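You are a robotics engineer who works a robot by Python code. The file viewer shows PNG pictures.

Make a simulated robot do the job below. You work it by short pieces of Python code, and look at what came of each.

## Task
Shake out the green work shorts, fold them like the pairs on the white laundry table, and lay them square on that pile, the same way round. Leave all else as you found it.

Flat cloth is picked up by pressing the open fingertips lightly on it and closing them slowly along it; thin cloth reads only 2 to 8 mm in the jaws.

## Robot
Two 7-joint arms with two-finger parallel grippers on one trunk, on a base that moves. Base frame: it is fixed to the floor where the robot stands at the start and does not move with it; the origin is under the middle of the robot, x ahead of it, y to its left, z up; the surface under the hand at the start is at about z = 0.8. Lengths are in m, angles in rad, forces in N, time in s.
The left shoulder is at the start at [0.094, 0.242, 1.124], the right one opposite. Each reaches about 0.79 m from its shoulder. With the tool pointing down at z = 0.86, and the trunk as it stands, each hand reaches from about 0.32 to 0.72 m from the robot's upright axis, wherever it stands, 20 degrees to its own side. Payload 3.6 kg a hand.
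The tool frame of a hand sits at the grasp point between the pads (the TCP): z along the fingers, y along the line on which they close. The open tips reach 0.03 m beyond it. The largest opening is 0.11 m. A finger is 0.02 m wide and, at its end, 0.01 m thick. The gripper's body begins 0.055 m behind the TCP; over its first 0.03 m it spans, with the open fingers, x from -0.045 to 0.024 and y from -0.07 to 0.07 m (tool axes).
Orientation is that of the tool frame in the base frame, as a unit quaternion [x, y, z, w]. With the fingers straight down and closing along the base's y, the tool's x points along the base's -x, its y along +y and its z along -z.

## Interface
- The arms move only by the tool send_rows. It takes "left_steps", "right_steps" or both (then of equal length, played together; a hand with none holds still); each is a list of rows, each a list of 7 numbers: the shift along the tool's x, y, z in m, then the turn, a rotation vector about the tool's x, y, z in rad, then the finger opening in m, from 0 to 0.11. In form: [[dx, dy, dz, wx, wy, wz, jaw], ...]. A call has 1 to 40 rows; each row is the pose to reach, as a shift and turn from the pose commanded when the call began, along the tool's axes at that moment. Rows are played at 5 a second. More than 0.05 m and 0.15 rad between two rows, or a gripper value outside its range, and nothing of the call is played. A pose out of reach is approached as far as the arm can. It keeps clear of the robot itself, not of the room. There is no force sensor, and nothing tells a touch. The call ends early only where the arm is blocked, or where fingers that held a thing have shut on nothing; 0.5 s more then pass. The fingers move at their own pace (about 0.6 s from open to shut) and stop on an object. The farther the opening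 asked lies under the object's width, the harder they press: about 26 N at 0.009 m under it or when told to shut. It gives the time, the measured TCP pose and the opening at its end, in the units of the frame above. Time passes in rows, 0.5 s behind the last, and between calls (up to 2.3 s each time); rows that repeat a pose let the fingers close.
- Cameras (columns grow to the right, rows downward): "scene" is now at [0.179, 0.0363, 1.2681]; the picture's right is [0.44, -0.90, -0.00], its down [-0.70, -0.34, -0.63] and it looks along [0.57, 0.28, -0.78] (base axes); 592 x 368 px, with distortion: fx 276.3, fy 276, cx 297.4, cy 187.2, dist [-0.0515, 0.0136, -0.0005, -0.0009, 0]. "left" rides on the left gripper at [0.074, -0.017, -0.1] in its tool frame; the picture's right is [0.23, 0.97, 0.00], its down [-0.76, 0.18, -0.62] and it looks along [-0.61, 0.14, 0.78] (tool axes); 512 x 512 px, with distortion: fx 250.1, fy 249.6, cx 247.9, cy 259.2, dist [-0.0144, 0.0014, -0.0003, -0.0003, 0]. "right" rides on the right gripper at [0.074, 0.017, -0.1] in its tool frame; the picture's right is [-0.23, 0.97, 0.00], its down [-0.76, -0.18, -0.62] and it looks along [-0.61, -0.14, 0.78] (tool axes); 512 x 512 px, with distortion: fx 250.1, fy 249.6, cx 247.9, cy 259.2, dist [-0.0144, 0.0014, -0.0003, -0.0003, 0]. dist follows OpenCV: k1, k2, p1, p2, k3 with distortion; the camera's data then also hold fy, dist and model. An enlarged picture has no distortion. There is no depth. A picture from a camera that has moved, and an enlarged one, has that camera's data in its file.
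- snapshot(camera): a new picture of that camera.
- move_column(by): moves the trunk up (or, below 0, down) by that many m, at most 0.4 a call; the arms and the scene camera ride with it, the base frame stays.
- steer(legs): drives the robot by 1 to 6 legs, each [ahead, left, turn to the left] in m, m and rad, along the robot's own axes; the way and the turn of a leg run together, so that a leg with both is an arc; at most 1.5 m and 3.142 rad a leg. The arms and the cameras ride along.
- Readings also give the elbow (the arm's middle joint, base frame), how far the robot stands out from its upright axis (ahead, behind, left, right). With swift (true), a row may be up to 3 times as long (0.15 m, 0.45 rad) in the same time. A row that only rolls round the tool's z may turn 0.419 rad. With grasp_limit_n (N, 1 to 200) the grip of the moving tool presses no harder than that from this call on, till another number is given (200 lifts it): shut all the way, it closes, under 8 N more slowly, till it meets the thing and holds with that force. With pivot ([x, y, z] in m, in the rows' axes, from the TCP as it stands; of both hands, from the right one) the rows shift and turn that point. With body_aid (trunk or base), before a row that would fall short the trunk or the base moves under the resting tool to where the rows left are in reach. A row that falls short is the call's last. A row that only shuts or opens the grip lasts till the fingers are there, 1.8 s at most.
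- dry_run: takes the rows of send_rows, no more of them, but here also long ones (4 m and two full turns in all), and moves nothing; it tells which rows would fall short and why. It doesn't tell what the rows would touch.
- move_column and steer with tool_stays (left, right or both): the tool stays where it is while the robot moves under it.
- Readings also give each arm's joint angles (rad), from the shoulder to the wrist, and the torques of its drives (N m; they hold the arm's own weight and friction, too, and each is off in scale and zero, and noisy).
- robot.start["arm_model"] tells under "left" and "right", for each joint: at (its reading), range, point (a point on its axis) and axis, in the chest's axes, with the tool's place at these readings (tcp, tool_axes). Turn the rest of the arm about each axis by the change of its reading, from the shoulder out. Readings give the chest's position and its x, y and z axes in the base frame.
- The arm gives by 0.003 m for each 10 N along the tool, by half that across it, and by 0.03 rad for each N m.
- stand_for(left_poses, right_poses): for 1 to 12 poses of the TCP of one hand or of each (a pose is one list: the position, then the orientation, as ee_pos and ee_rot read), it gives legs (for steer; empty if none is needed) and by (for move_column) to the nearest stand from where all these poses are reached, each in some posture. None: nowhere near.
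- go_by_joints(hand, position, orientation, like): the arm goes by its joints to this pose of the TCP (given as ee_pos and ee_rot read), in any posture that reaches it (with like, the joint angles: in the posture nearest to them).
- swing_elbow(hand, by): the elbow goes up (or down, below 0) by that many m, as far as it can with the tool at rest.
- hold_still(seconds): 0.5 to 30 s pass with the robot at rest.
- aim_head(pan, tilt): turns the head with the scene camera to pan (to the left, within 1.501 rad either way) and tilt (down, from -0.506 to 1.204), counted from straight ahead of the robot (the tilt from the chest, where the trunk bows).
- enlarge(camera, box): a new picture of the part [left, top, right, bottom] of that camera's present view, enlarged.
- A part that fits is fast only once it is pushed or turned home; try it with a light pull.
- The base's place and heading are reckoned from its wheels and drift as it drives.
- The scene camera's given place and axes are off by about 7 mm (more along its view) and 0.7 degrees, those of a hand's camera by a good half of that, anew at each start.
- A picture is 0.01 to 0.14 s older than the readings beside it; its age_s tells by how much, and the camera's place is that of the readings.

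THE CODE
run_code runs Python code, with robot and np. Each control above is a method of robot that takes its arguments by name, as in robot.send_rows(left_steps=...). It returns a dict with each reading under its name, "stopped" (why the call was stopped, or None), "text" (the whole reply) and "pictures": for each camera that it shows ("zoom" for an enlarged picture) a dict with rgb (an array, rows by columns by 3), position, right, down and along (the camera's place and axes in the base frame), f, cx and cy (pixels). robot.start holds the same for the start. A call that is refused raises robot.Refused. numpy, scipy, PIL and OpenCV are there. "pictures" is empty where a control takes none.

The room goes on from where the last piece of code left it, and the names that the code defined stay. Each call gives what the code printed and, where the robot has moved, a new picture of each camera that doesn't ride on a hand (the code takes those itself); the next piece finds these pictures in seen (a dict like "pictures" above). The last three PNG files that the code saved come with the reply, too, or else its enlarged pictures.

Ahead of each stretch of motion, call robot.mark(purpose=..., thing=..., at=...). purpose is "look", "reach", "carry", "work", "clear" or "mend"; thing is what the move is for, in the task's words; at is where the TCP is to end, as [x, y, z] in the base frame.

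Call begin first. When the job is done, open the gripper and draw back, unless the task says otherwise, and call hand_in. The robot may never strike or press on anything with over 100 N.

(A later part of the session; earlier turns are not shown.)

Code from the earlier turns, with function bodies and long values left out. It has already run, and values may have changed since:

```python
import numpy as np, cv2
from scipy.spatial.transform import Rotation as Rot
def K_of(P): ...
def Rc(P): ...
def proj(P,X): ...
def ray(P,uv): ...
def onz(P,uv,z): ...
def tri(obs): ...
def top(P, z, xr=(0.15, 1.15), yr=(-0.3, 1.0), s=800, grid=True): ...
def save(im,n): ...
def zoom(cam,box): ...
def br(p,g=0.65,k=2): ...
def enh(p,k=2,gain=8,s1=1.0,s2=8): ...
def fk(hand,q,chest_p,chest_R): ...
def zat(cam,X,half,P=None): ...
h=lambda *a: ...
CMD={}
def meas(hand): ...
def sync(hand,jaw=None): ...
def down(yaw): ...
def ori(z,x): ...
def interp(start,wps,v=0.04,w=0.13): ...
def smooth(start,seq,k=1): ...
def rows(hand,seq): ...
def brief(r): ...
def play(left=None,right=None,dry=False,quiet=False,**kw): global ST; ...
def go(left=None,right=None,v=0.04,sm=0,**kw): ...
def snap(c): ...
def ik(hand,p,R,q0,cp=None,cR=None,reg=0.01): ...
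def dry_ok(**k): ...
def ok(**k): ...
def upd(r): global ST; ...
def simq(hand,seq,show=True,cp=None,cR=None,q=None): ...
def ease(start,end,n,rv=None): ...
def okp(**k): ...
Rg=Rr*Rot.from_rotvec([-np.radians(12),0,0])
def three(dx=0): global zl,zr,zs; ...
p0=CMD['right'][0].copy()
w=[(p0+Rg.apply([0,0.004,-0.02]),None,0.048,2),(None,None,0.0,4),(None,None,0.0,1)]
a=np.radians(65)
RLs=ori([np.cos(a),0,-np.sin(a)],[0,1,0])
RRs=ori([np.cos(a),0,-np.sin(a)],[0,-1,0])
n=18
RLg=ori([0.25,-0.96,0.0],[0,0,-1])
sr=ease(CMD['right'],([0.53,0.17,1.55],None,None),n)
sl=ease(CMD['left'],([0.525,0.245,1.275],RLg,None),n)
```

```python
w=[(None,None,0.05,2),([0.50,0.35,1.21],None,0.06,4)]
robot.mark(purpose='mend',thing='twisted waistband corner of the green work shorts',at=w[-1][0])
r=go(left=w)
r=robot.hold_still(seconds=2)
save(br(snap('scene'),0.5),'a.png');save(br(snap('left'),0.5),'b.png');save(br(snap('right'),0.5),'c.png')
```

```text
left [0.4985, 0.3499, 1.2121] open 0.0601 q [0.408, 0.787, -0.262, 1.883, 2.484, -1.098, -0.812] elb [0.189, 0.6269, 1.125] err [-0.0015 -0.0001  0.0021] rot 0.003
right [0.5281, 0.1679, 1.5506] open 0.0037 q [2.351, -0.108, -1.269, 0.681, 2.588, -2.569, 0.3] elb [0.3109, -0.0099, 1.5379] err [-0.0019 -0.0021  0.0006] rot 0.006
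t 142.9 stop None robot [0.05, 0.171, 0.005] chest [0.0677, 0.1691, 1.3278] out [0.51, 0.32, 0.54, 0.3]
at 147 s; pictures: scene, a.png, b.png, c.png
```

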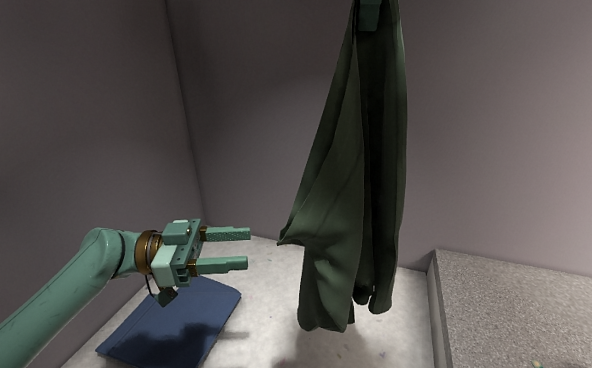

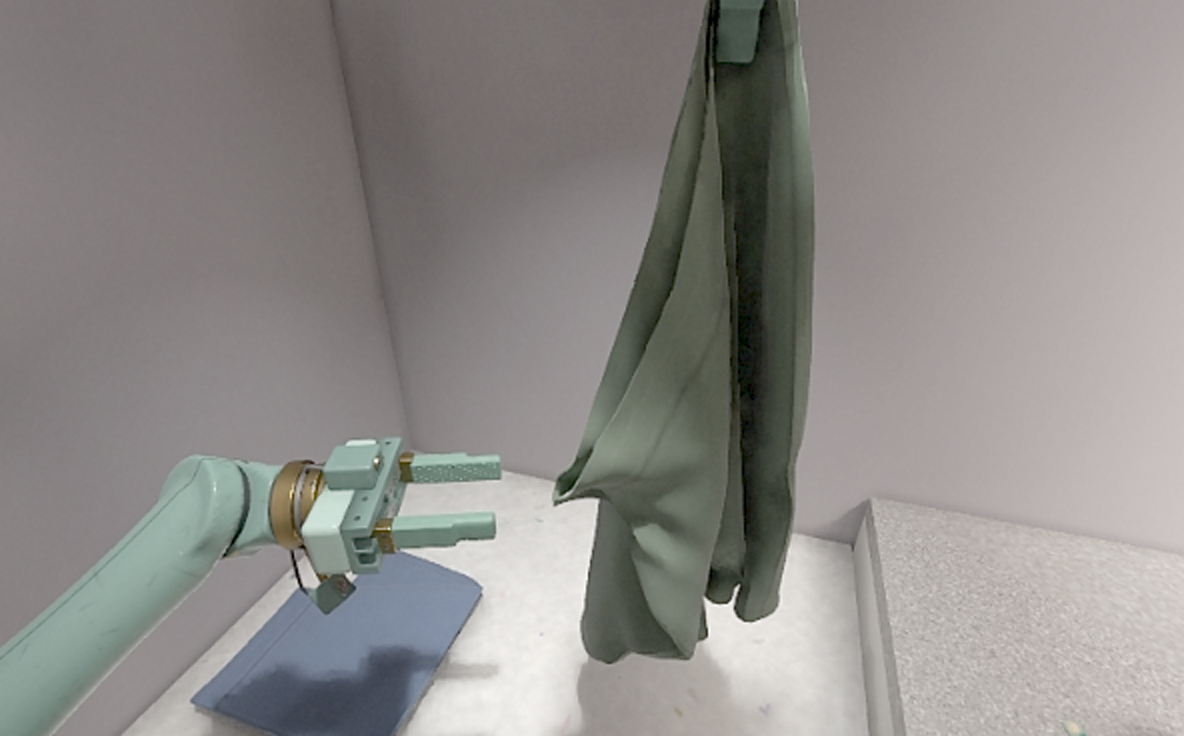

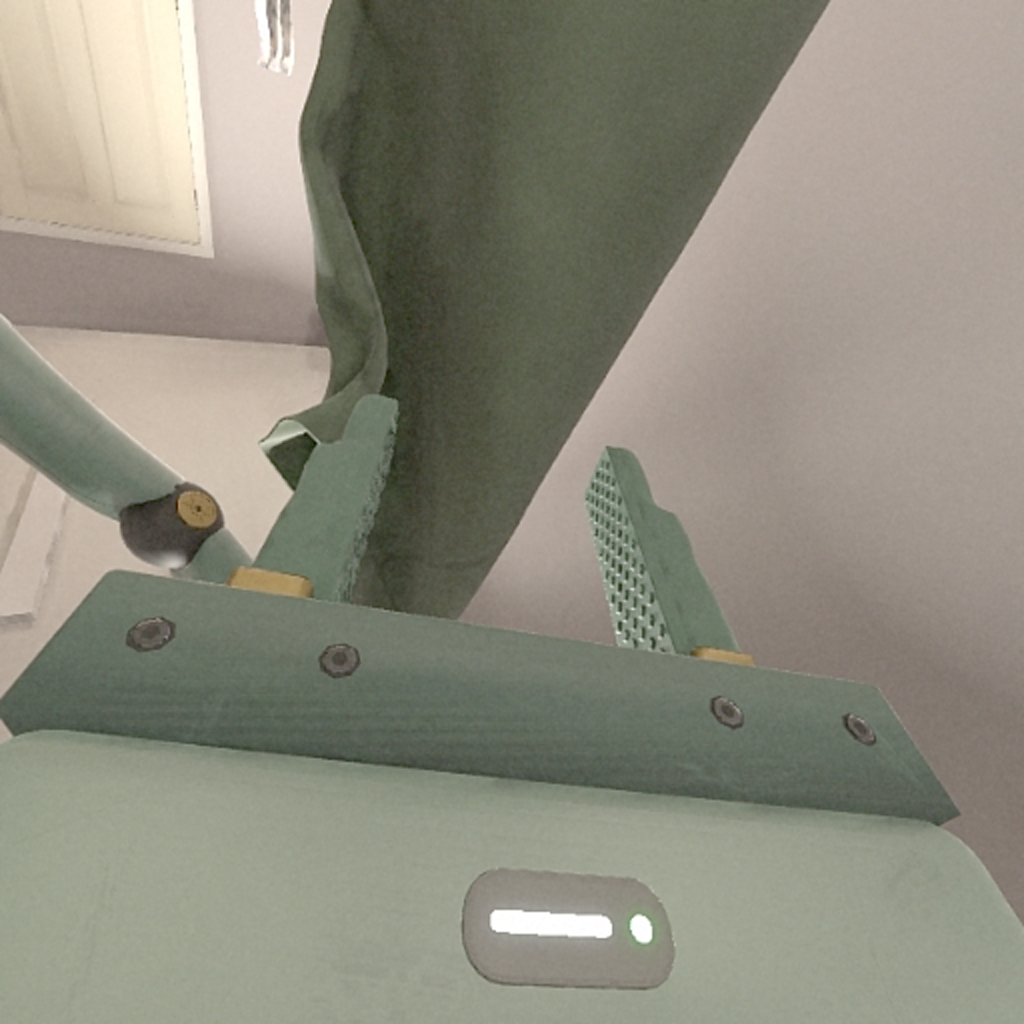

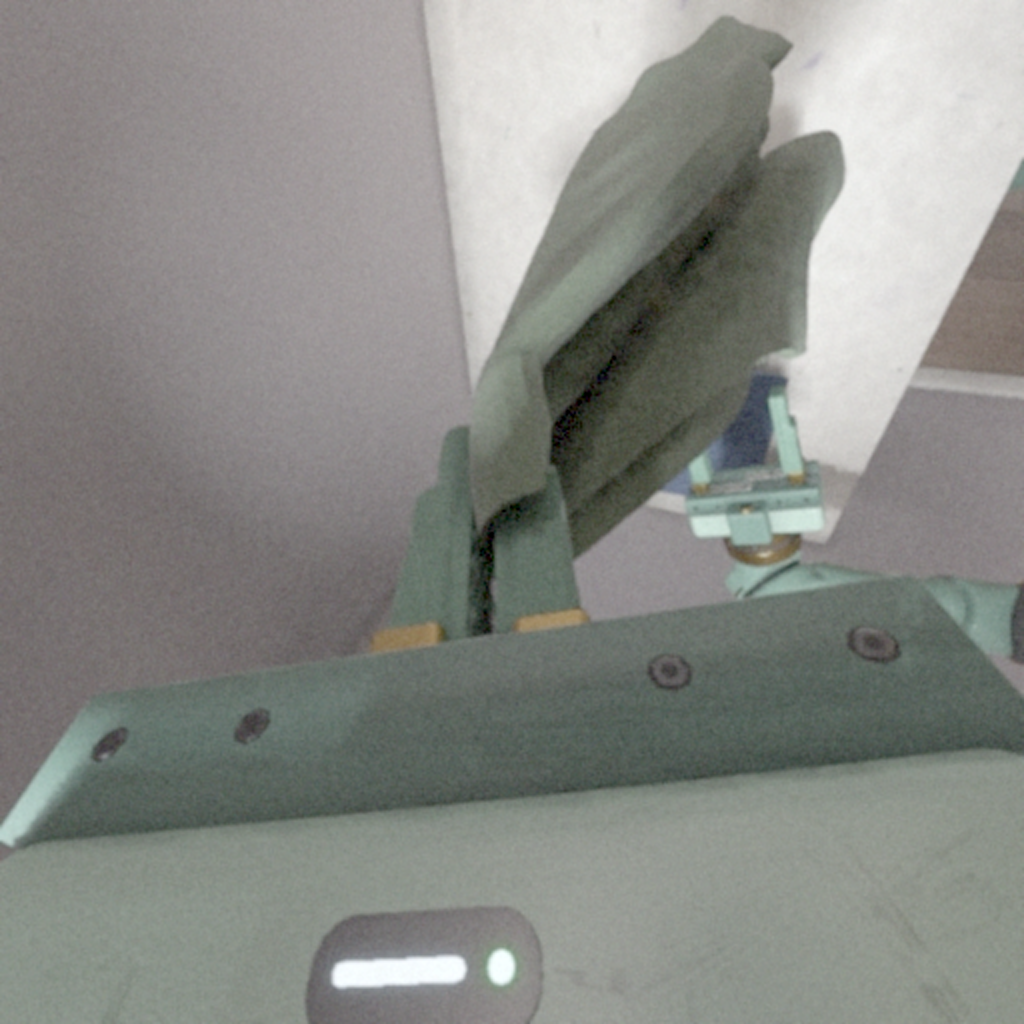

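```python
zs=zoom('scene',[240,195,360,270]);zl=zoom('left',[100,140,240,280]);zr=zoom('right',[330,110,450,230])
save(br(zs,0.45),'a.png');save(br(zl,0.45),'b.png');save(br(zr,0.45),'c.png')
```

```text
at 149 s; pictures: a.png, b.png, c.png
```

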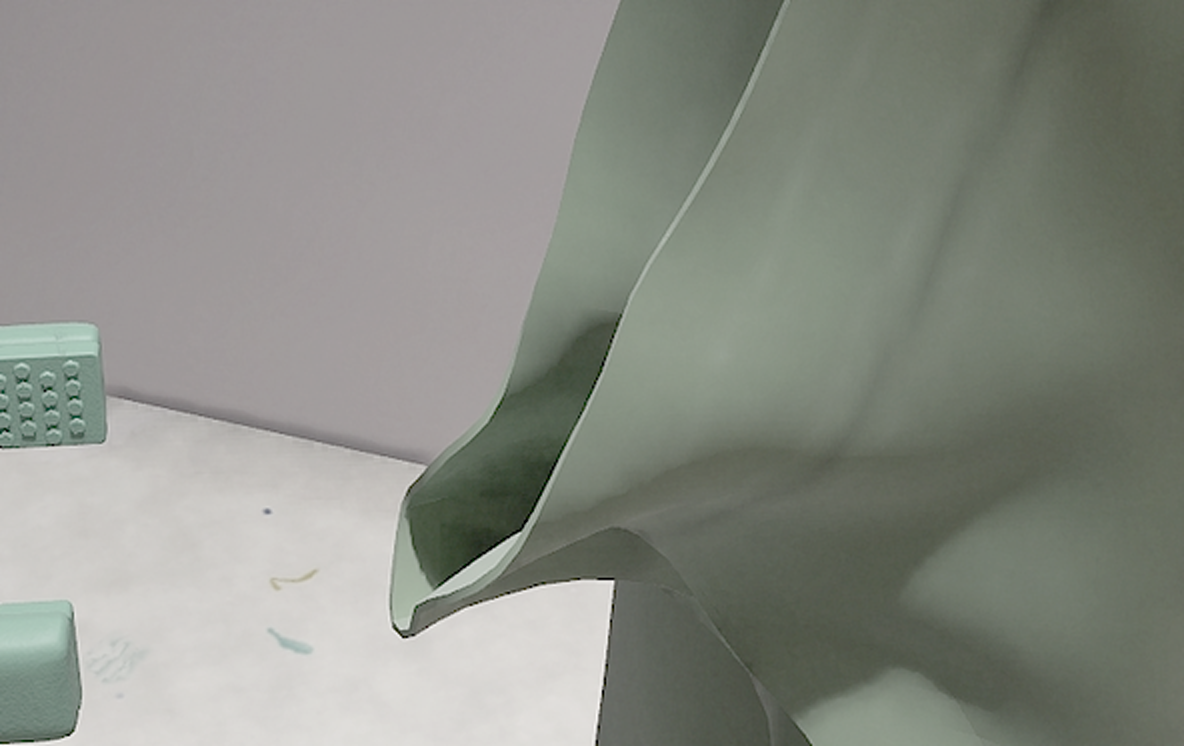

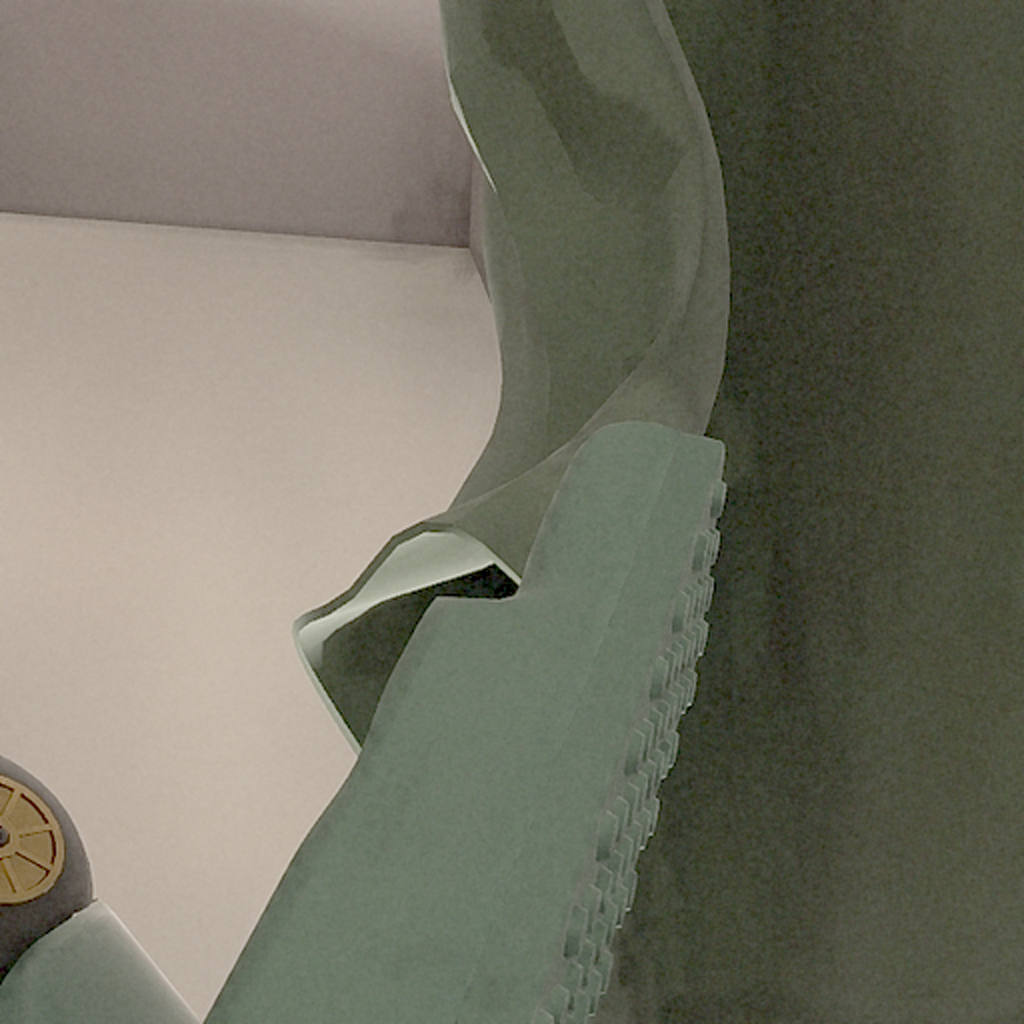

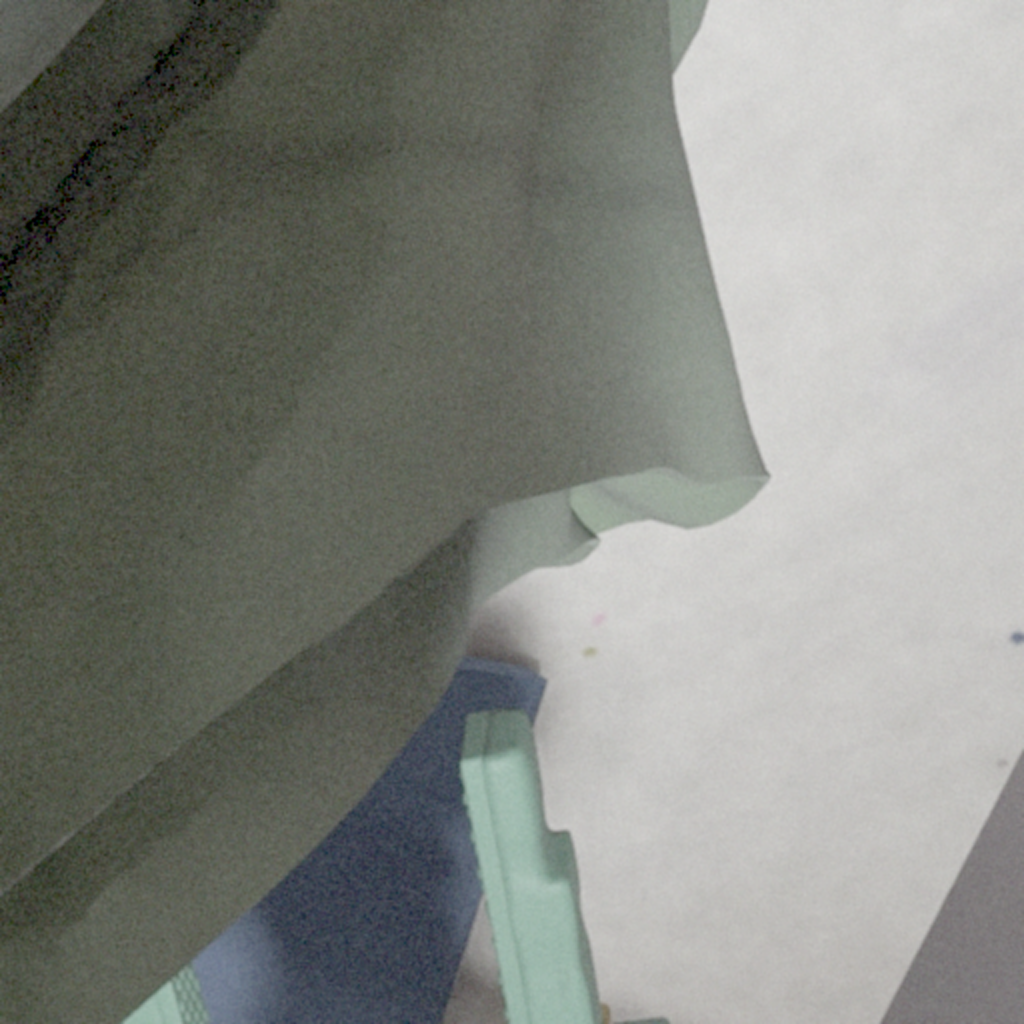

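```python
t1=tri([(zs,h(403,632)),(zl,h(298,628)),(zr,h(768,476))]);print('near tip',t1)
t2=tri([(zs,h(408,497)),(zl,h(440,525))]);print('far corner',t2,proj(zr,t2[0])*2)
t3=tri([(zs,h(625,310)),(zr,h(600,478))]);print('near edge up',t3)
t4=tri([(zs,h(835,462)),(zr,h(530,180))]);print('band seam near',t4)
t5=tri([(zs,h(500,410)),(zr,h(570,565))]);print('far edge up',t5)
print(meas('left')[0])
```

```text
near tip (array([0.43606808, 0.24548413, 1.26432814]), [array([  0.4, -14.4]), array([-19.8, -15.3]), array([-8.2,  5.1])])
far corner (array([0.45864605, 0.24820841, 1.25617769]), [array([ 6. , 17.6]), array([11.9, 19.3])]) [[576.24164896 491.61188067]]
near edge up (array([0.45686231, 0.22384969, 1.30037592]), [array([-14.5,  -7.9]), array([  4.9, -16. ])])
band seam near (array([0.46995851, 0.1950086 , 1.26735604]), [array([-8.2, -3.9]), array([ 3. , -9.4])])
far edge up (array([0.45810997, 0.24209727, 1.28238533]), [array([-20.2, -11.7]), array([  6.5, -21.5])])
[0.4985 0.3499 1.2121]
at 149 s; pictures: none, as the robot has not moved
```

```python
zt=np.array([0.33,-0.93,0.0]);zt/=np.linalg.norm(zt);RLg=ori(zt,[-0.15,0,-1])
Gl=np.array([0.457,0.228,1.283])
sl=ease(CMD['left'],(Gl-0.075*zt,RLg,0.056),6)
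robot.mark(purpose='reach',thing='waistband corner of the green work shorts',at=Gl.tolist())
if okp(left=sl+interp(sl[-1],[(Gl,None,None)])):
    r=play(left=sl)
    zs=zoom('scene',[240,195,360,270]);zl=zoom('left',[160,110,340,290]);zr=zoom('right',[330,110,450,230])
    save(br(zs,0.45),'a.png');save(br(zl,0.45),'b.png');save(br(zr,0.45),'c.png')
```

```text
every row is in reach
left [0.4312, 0.2991, 1.2856] open 0.0571 q [0.461, 1.007, -0.361, 2.33, 2.098, -0.609, -0.326] elb [0.1791, 0.6691, 1.1771] err [-0.0007  0.0004  0.0026] rot 0.003
right [0.528, 0.1681, 1.5507] open 0.0037 q [2.353, -0.11, -1.269, 0.677, 2.59, -2.571, 0.3] elb [0.3109, -0.0099, 1.5379] err [-0.002  -0.0019  0.0007] rot 0.006
t 150.8 stop None robot [0.05, 0.171, 0.005] chest [0.0678, 0.1691, 1.3274] out [0.51, 0.32, 0.58, 0.3]
at 151 s; pictures: scene, a.png, b.png, c.png
```

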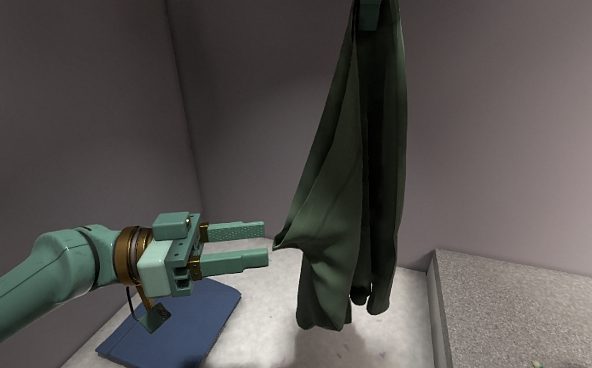

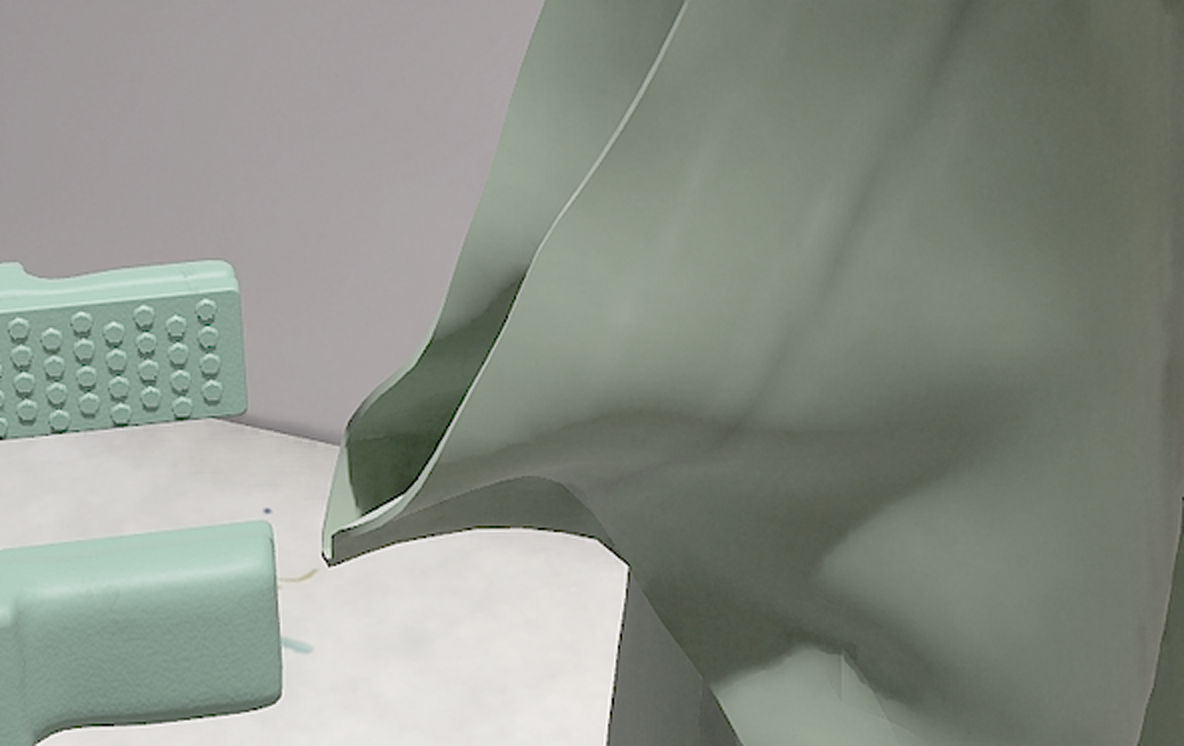

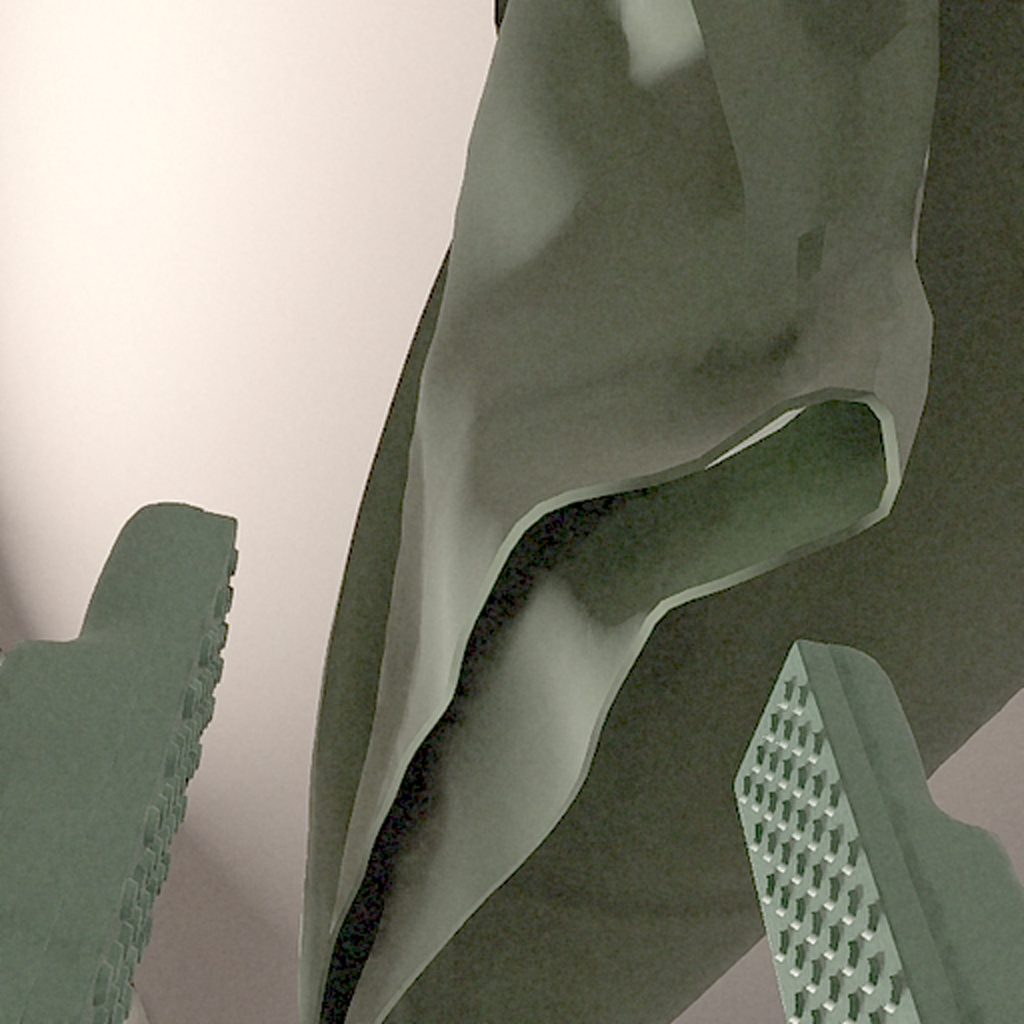

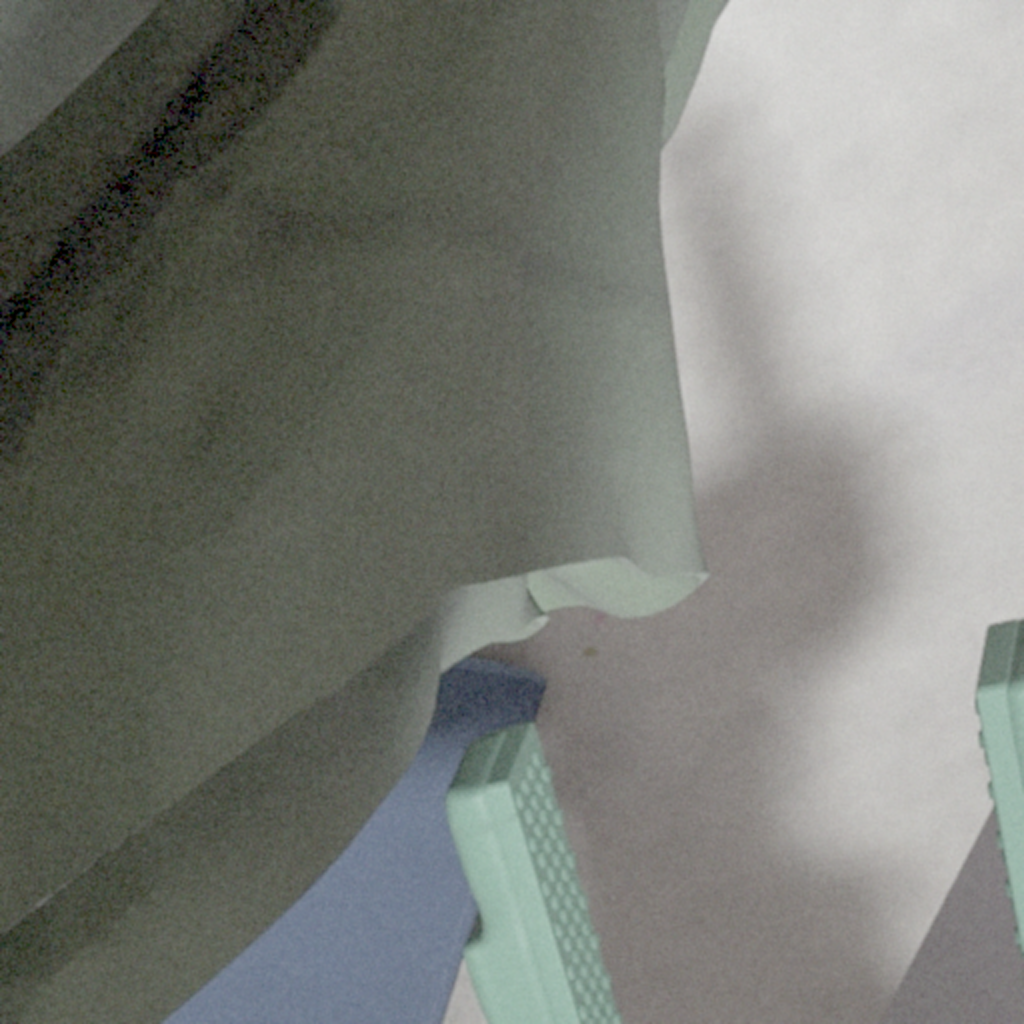

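```python
pl,Rl=meas('left');T_=lambda X:Rl.inv().apply(X-pl).round(4)
t1=tri([(zs,h(328,560)),(zl,h(522,522)),(zr,h(708,575))]);print('near bend',t1,T_(t1[0]))
t2=tri([(zs,h(348,430)),(zl,h(870,400))]);print('seam',t2,T_(t2[0]),proj(zr,t2[0])*2)
t2=tri([(zr,h(548,620)),(zl,h(890,510))]);print('seam2',t2,T_(t2[0]),proj(zs,t2[0])*2)
d=np.linalg.norm(t1[0]-zl['position'])
for uv in [(522,522),(700,465),(870,400),(890,510),(665,605),(450,695),(590,760)]:
    print(uv,T_(zl['position']+ray(zl,h(*uv))[0]*d))
```

```text
near bend (array([0.44024111, 0.25774464, 1.27179817]), [array([ -6.1, -17.2]), array([ -9.7, -27.2]), array([-2. ,  5.9])]) [ 0.0145 -0.0034  0.042 ]
seam (array([0.47811727, 0.26211828, 1.25464732]), [array([2.6, 4.5]), array([1.7, 6.8])]) [0.0262 0.0358 0.0506] [[429.3643207  577.23440967]]
seam2 (array([0.4643771 , 0.27674262, 1.25439176]), [array([-17.6,  18.1]), array([-23.9, -28. ])]) [0.0276 0.0279 0.0322] [[229.1700684  491.92306306]]
(522, 522) [ 0.0099 -0.0002  0.0396]
(700, 465) [0.02   0.0167 0.0408]
(870, 400) [0.0308 0.0312 0.0402]
(890, 510) [0.0219 0.036  0.0354]
(665, 605) [0.0063 0.0165 0.0347]
(450, 695) [-0.0076 -0.0042  0.0306]
(590, 760) [-0.0097  0.0121  0.0265]
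at 151 s; pictures: none, as the robot has not moved
```

```python
Rg=Rl*Rot.from_rotvec([0,0,np.radians(48)])
w=[(pl+Rl.apply([0.010,0.013,-0.002]),Rg,0.056,3),(pl+Rl.apply([0.010,0.013,0.046]),None,None,5)]
robot.mark(purpose='reach',thing='waistband corner of the green work shorts',at=w[-1][0].tolist())
r=go(left=w)
zs=zoom('scene',[240,195,360,270]);zl=zoom('left',[160,130,340,310]);zr=zoom('right',[330,110,450,230])
save(br(zs,0.45),'a.png');save(br(zl,0.45),'b.png');save(br(zr,0.45),'c.png')
```

```text
Traceback (most recent call last):
  File "code51", line 5, in <module>
    r=go(left=w)
  File "code11", line 53, in go
    return play(f('left',left),f('right',right),**kw)
  File "code11", line 42, in play
    r=robot.send_rows(**{k+'_steps':rows(k,v[a:a+40]) for k,v in seqs.items()},**kw)
Refused: row 1 steps farther than a row can; nothing moved
at 151 s; pictures: scene
```

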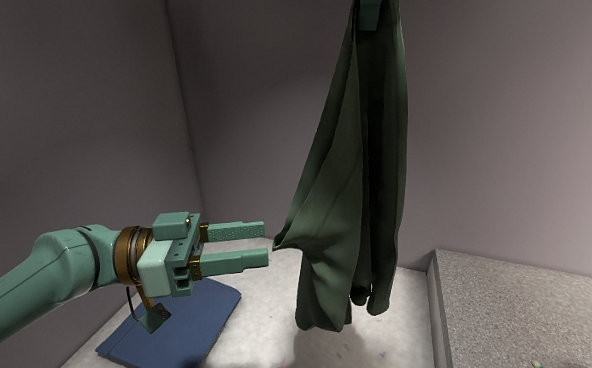

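```python
w=[(pl+Rl.apply([0.010,0.013,-0.002]),Rg,0.056,6),(pl+Rl.apply([0.010,0.013,0.046]),None,None,5)]
r=go(left=w)
zs=zoom('scene',[240,195,360,270]);zl=zoom('left',[160,130,340,310]);zr=zoom('right',[330,110,450,230])
save(br(zs,0.45),'a.png');save(br(zl,0.45),'b.png');save(br(zr,0.45),'c.png')
```

```text
left [0.4559, 0.2592, 1.2769] open 0.0571 q [0.51, 0.712, -0.372, 2.251, 1.841, -0.817, -0.937] elb [0.216, 0.607, 1.1209] err [-0.0016 -0.0004  0.003 ] rot 0.005
right [0.5279, 0.168, 1.5506] open 0.0037 q [2.351, -0.108, -1.269, 0.677, 2.588, -2.571, 0.3] elb [0.3109, -0.0099, 1.5379] err [-0.0021 -0.002   0.0006] rot 0.006
t 156.3 stop None robot [0.05, 0.171, 0.005] chest [0.0676, 0.1691, 1.3274] out [0.51, 0.32, 0.51, 0.3]
at 157 s; pictures: scene, a.png, b.png, c.png
```

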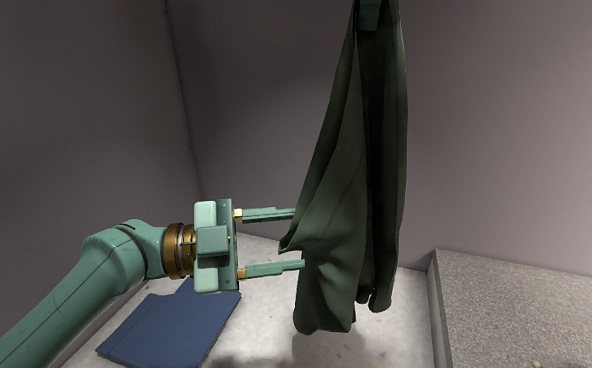

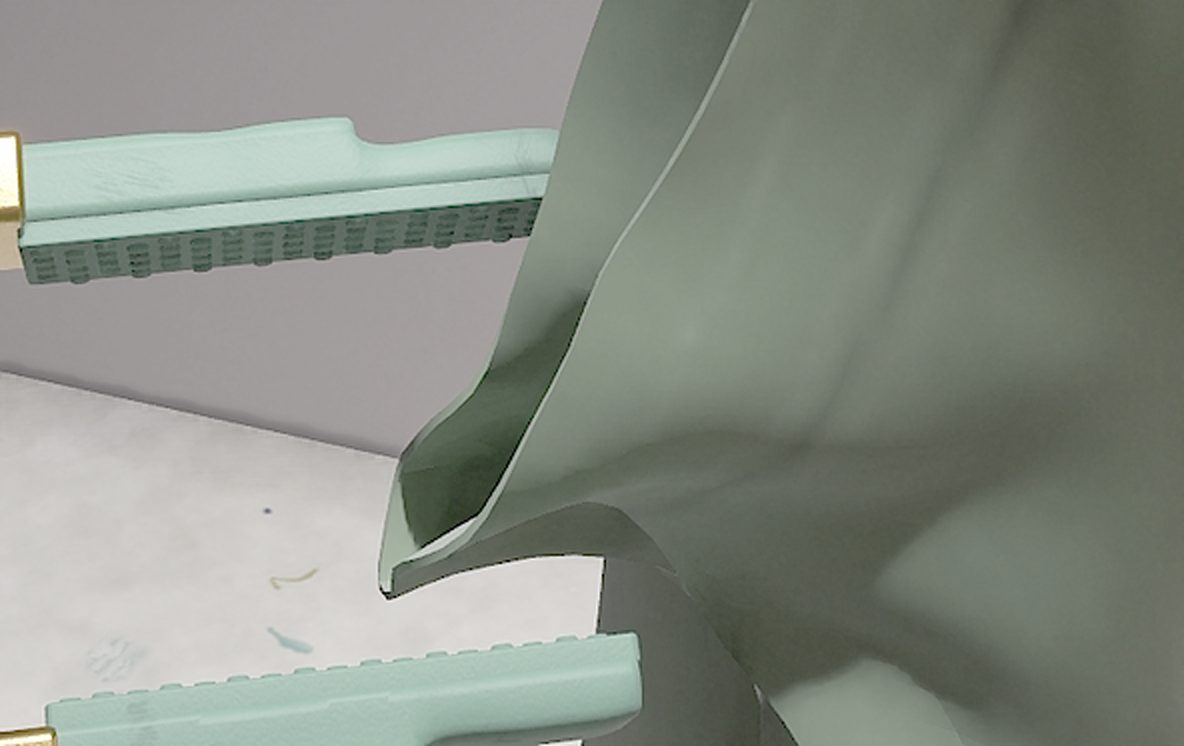

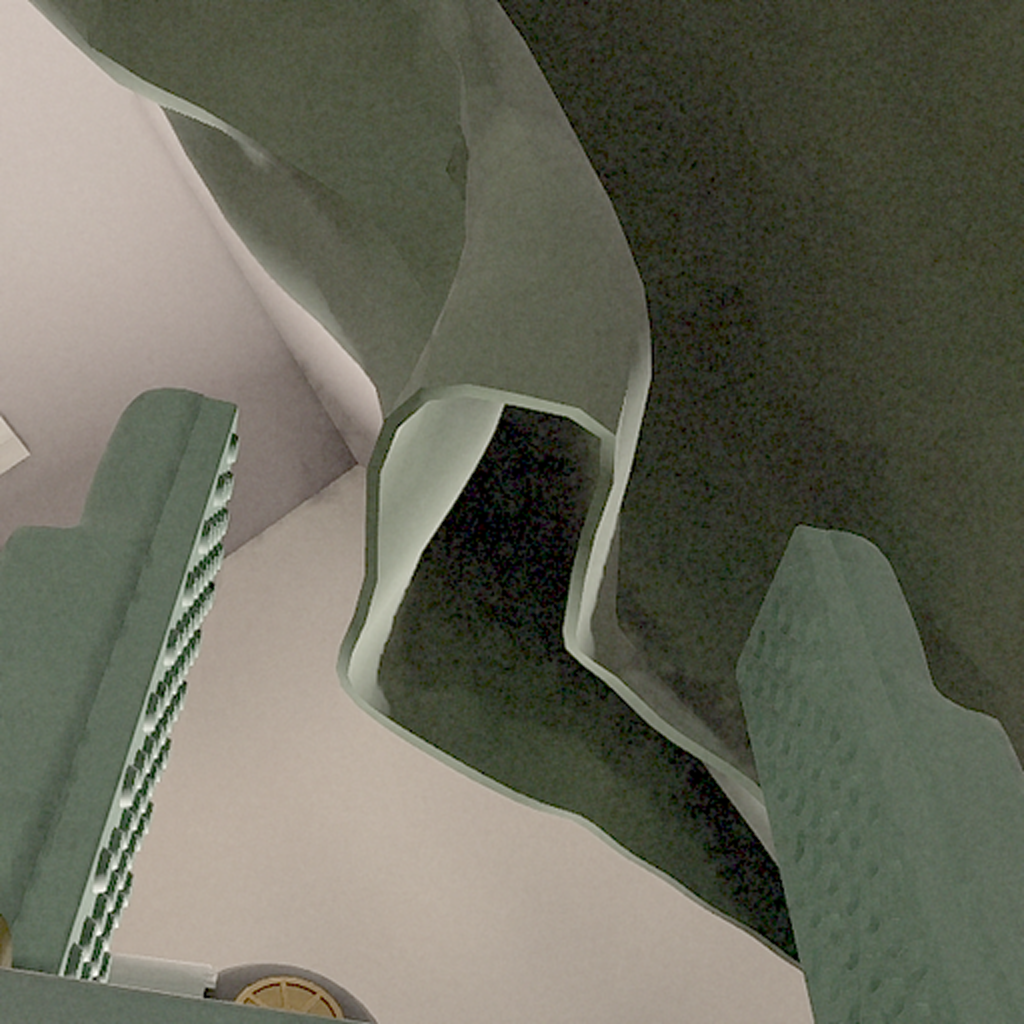

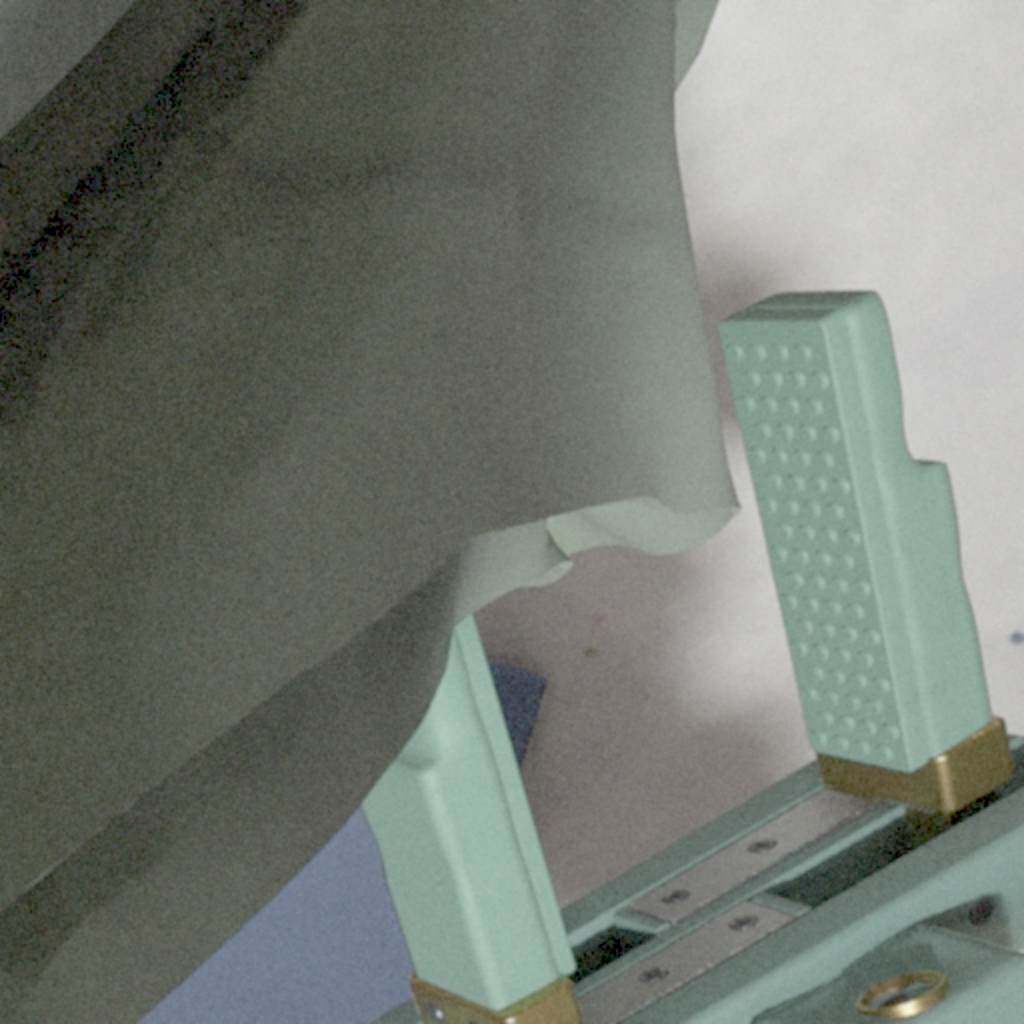

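```python
p0=CMD['left'][0].copy()
r=go(left=[(p0+Rg.apply([0,0,0.006]),None,0.045,1),(None,None,0.0,4),(None,None,0.0,1)])
save(br(zoom('left',[160,130,340,310]),0.45),'c.png')
print(np.linalg.norm(meas('left')[0]-meas('right')[0]))
n=18
sl=ease(CMD['left'],([0.52,0.395,1.44],RLs,None),n);sr=ease(CMD['right'],([0.52,0.095,1.44],RRs,None),n)
for i in range(n):
    d=sl[i][0]-sr[i][0];L_=np.linalg.norm(d);sl[i]=(sr[i][0]+d/L_*max(L_,0.28),sl[i][1],sl[i][2])
print((CMD['left'][1].inv()*RLs).as_rotvec())
if r['left_opening']>0.003 and okp(left=sl,right=sr):
    robot.mark(purpose='work',thing='green work shorts',at=[0.52,0.395,1.44])
    r=play(left=sl,right=sr)
    save(br(snap('scene')),'a.png');save(np.hstack([br(snap('left'),0.55,1.5),br(snap('right'),0.55,1.5)]),'b.png')
```

```text
left [0.4587, 0.254, 1.2765] open 0.0037 q [0.522, 0.696, -0.389, 2.243, 1.82, -0.815, -0.93] elb [0.2199, 0.603, 1.12] err [-0.0008  0.      0.0026] rot 0.004
right [0.528, 0.1678, 1.5505] open 0.0037 q [2.351, -0.108, -1.269, 0.677, 2.588, -2.571, 0.3] elb [0.3109, -0.0099, 1.5379] err [-0.002  -0.0022  0.0005] rot 0.006
t 165.6 stop None robot [0.05, 0.171, 0.005] chest [0.0677, 0.169, 1.3274] out [0.51, 0.32, 0.51, 0.3]
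0.2954808454028789
[0.41999952 1.36560763 0.02579021]
every row is in reach
left [0.5189, 0.3945, 1.4419] open 0.0037 q [2.1, 0.714, -1.274, 1.625, 2.552, -2.417, 0.271] elb [0.306, 0.595, 1.4521] err [-0.0011 -0.0005  0.0019] rot 0.008
right [0.5192, 0.0939, 1.4406] open 0.0037 q [2.101, 0.337, -1.274, 1.492, 2.496, -2.398, 0.508] elb [0.3539, -0.1481, 1.475] err [-0.0008 -0.0011  0.0006] rot 0.008
t 169.6 stop None robot [0.05, 0.171, 0.005] chest [0.0677, 0.169, 1.3278] out [0.5, 0.32, 0.5, 0.39]
at 170 s; pictures: scene, c.png, a.png, b.png
```

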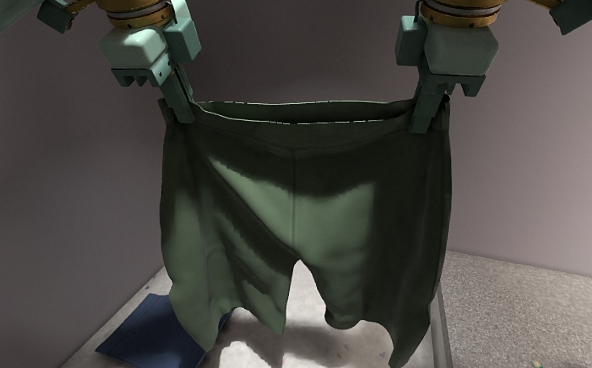

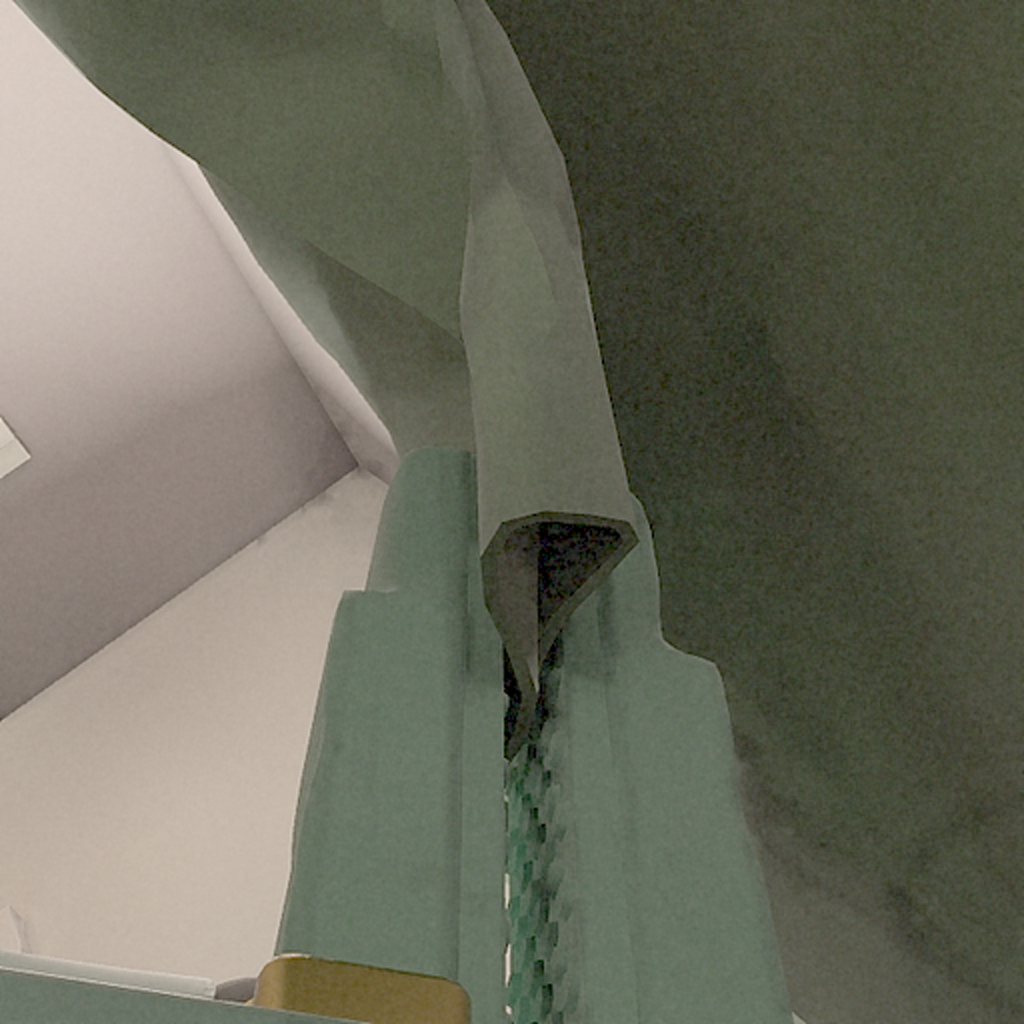

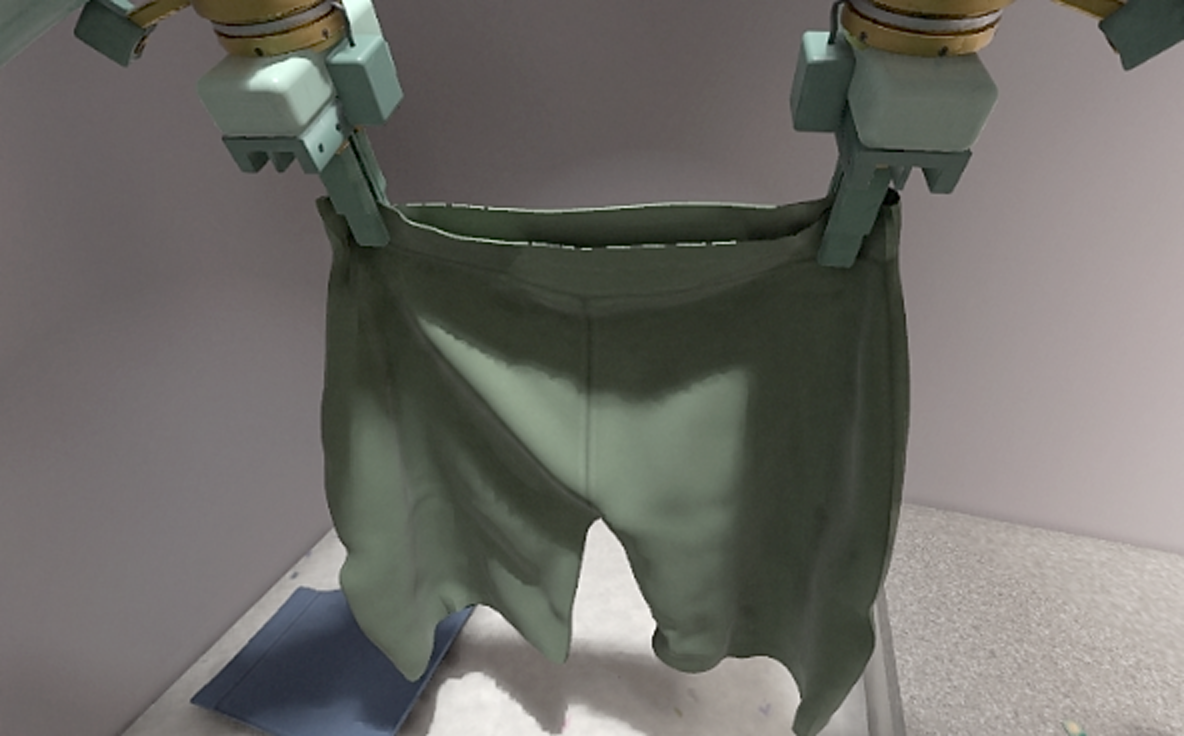

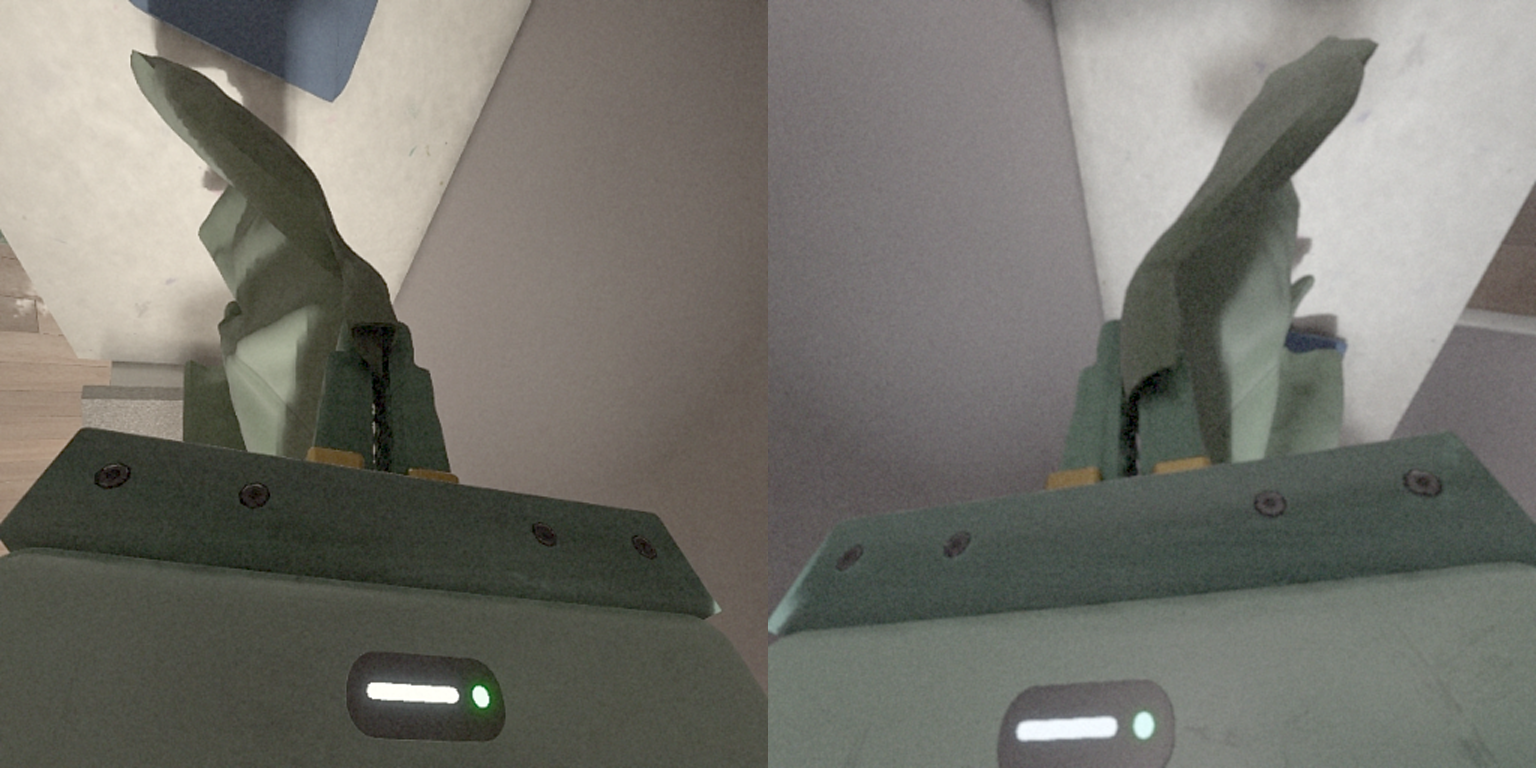

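```python
save(br(zoom('scene',[290,250,460,368]),0.45),'a.png');save(br(zoom('scene',[150,250,320,368]),0.45),'b.png');save(br(zoom('scene',[200,100,400,270]),0.45),'c.png')
def both(path,half=0.155,yc=0.245):
    sl=[(np.array([x,yc+half,z]),RLs,0.0) for x,z in path];sr=[(np.array([x,yc-half,z]),RRs,0.0) for x,z in path]
    return sl,sr
path=[(0.52,1.44),(0.49,1.50),(0.49,1.50),(0.56,1.38),(0.56,1.38),(0.49,1.50),(0.49,1.50),(0.56,1.38),(0.56,1.38),(0.49,1.50),(0.49,1.50),(0.56,1.38),(0.56,1.38),(0.52,1.42),(0.52,1.42)]
sl,sr=both(path);print(okp(left=sl,right=sr))
```

```text
every row is in reach
True
at 175 s; pictures: scene, a.png, b.png, c.png
```

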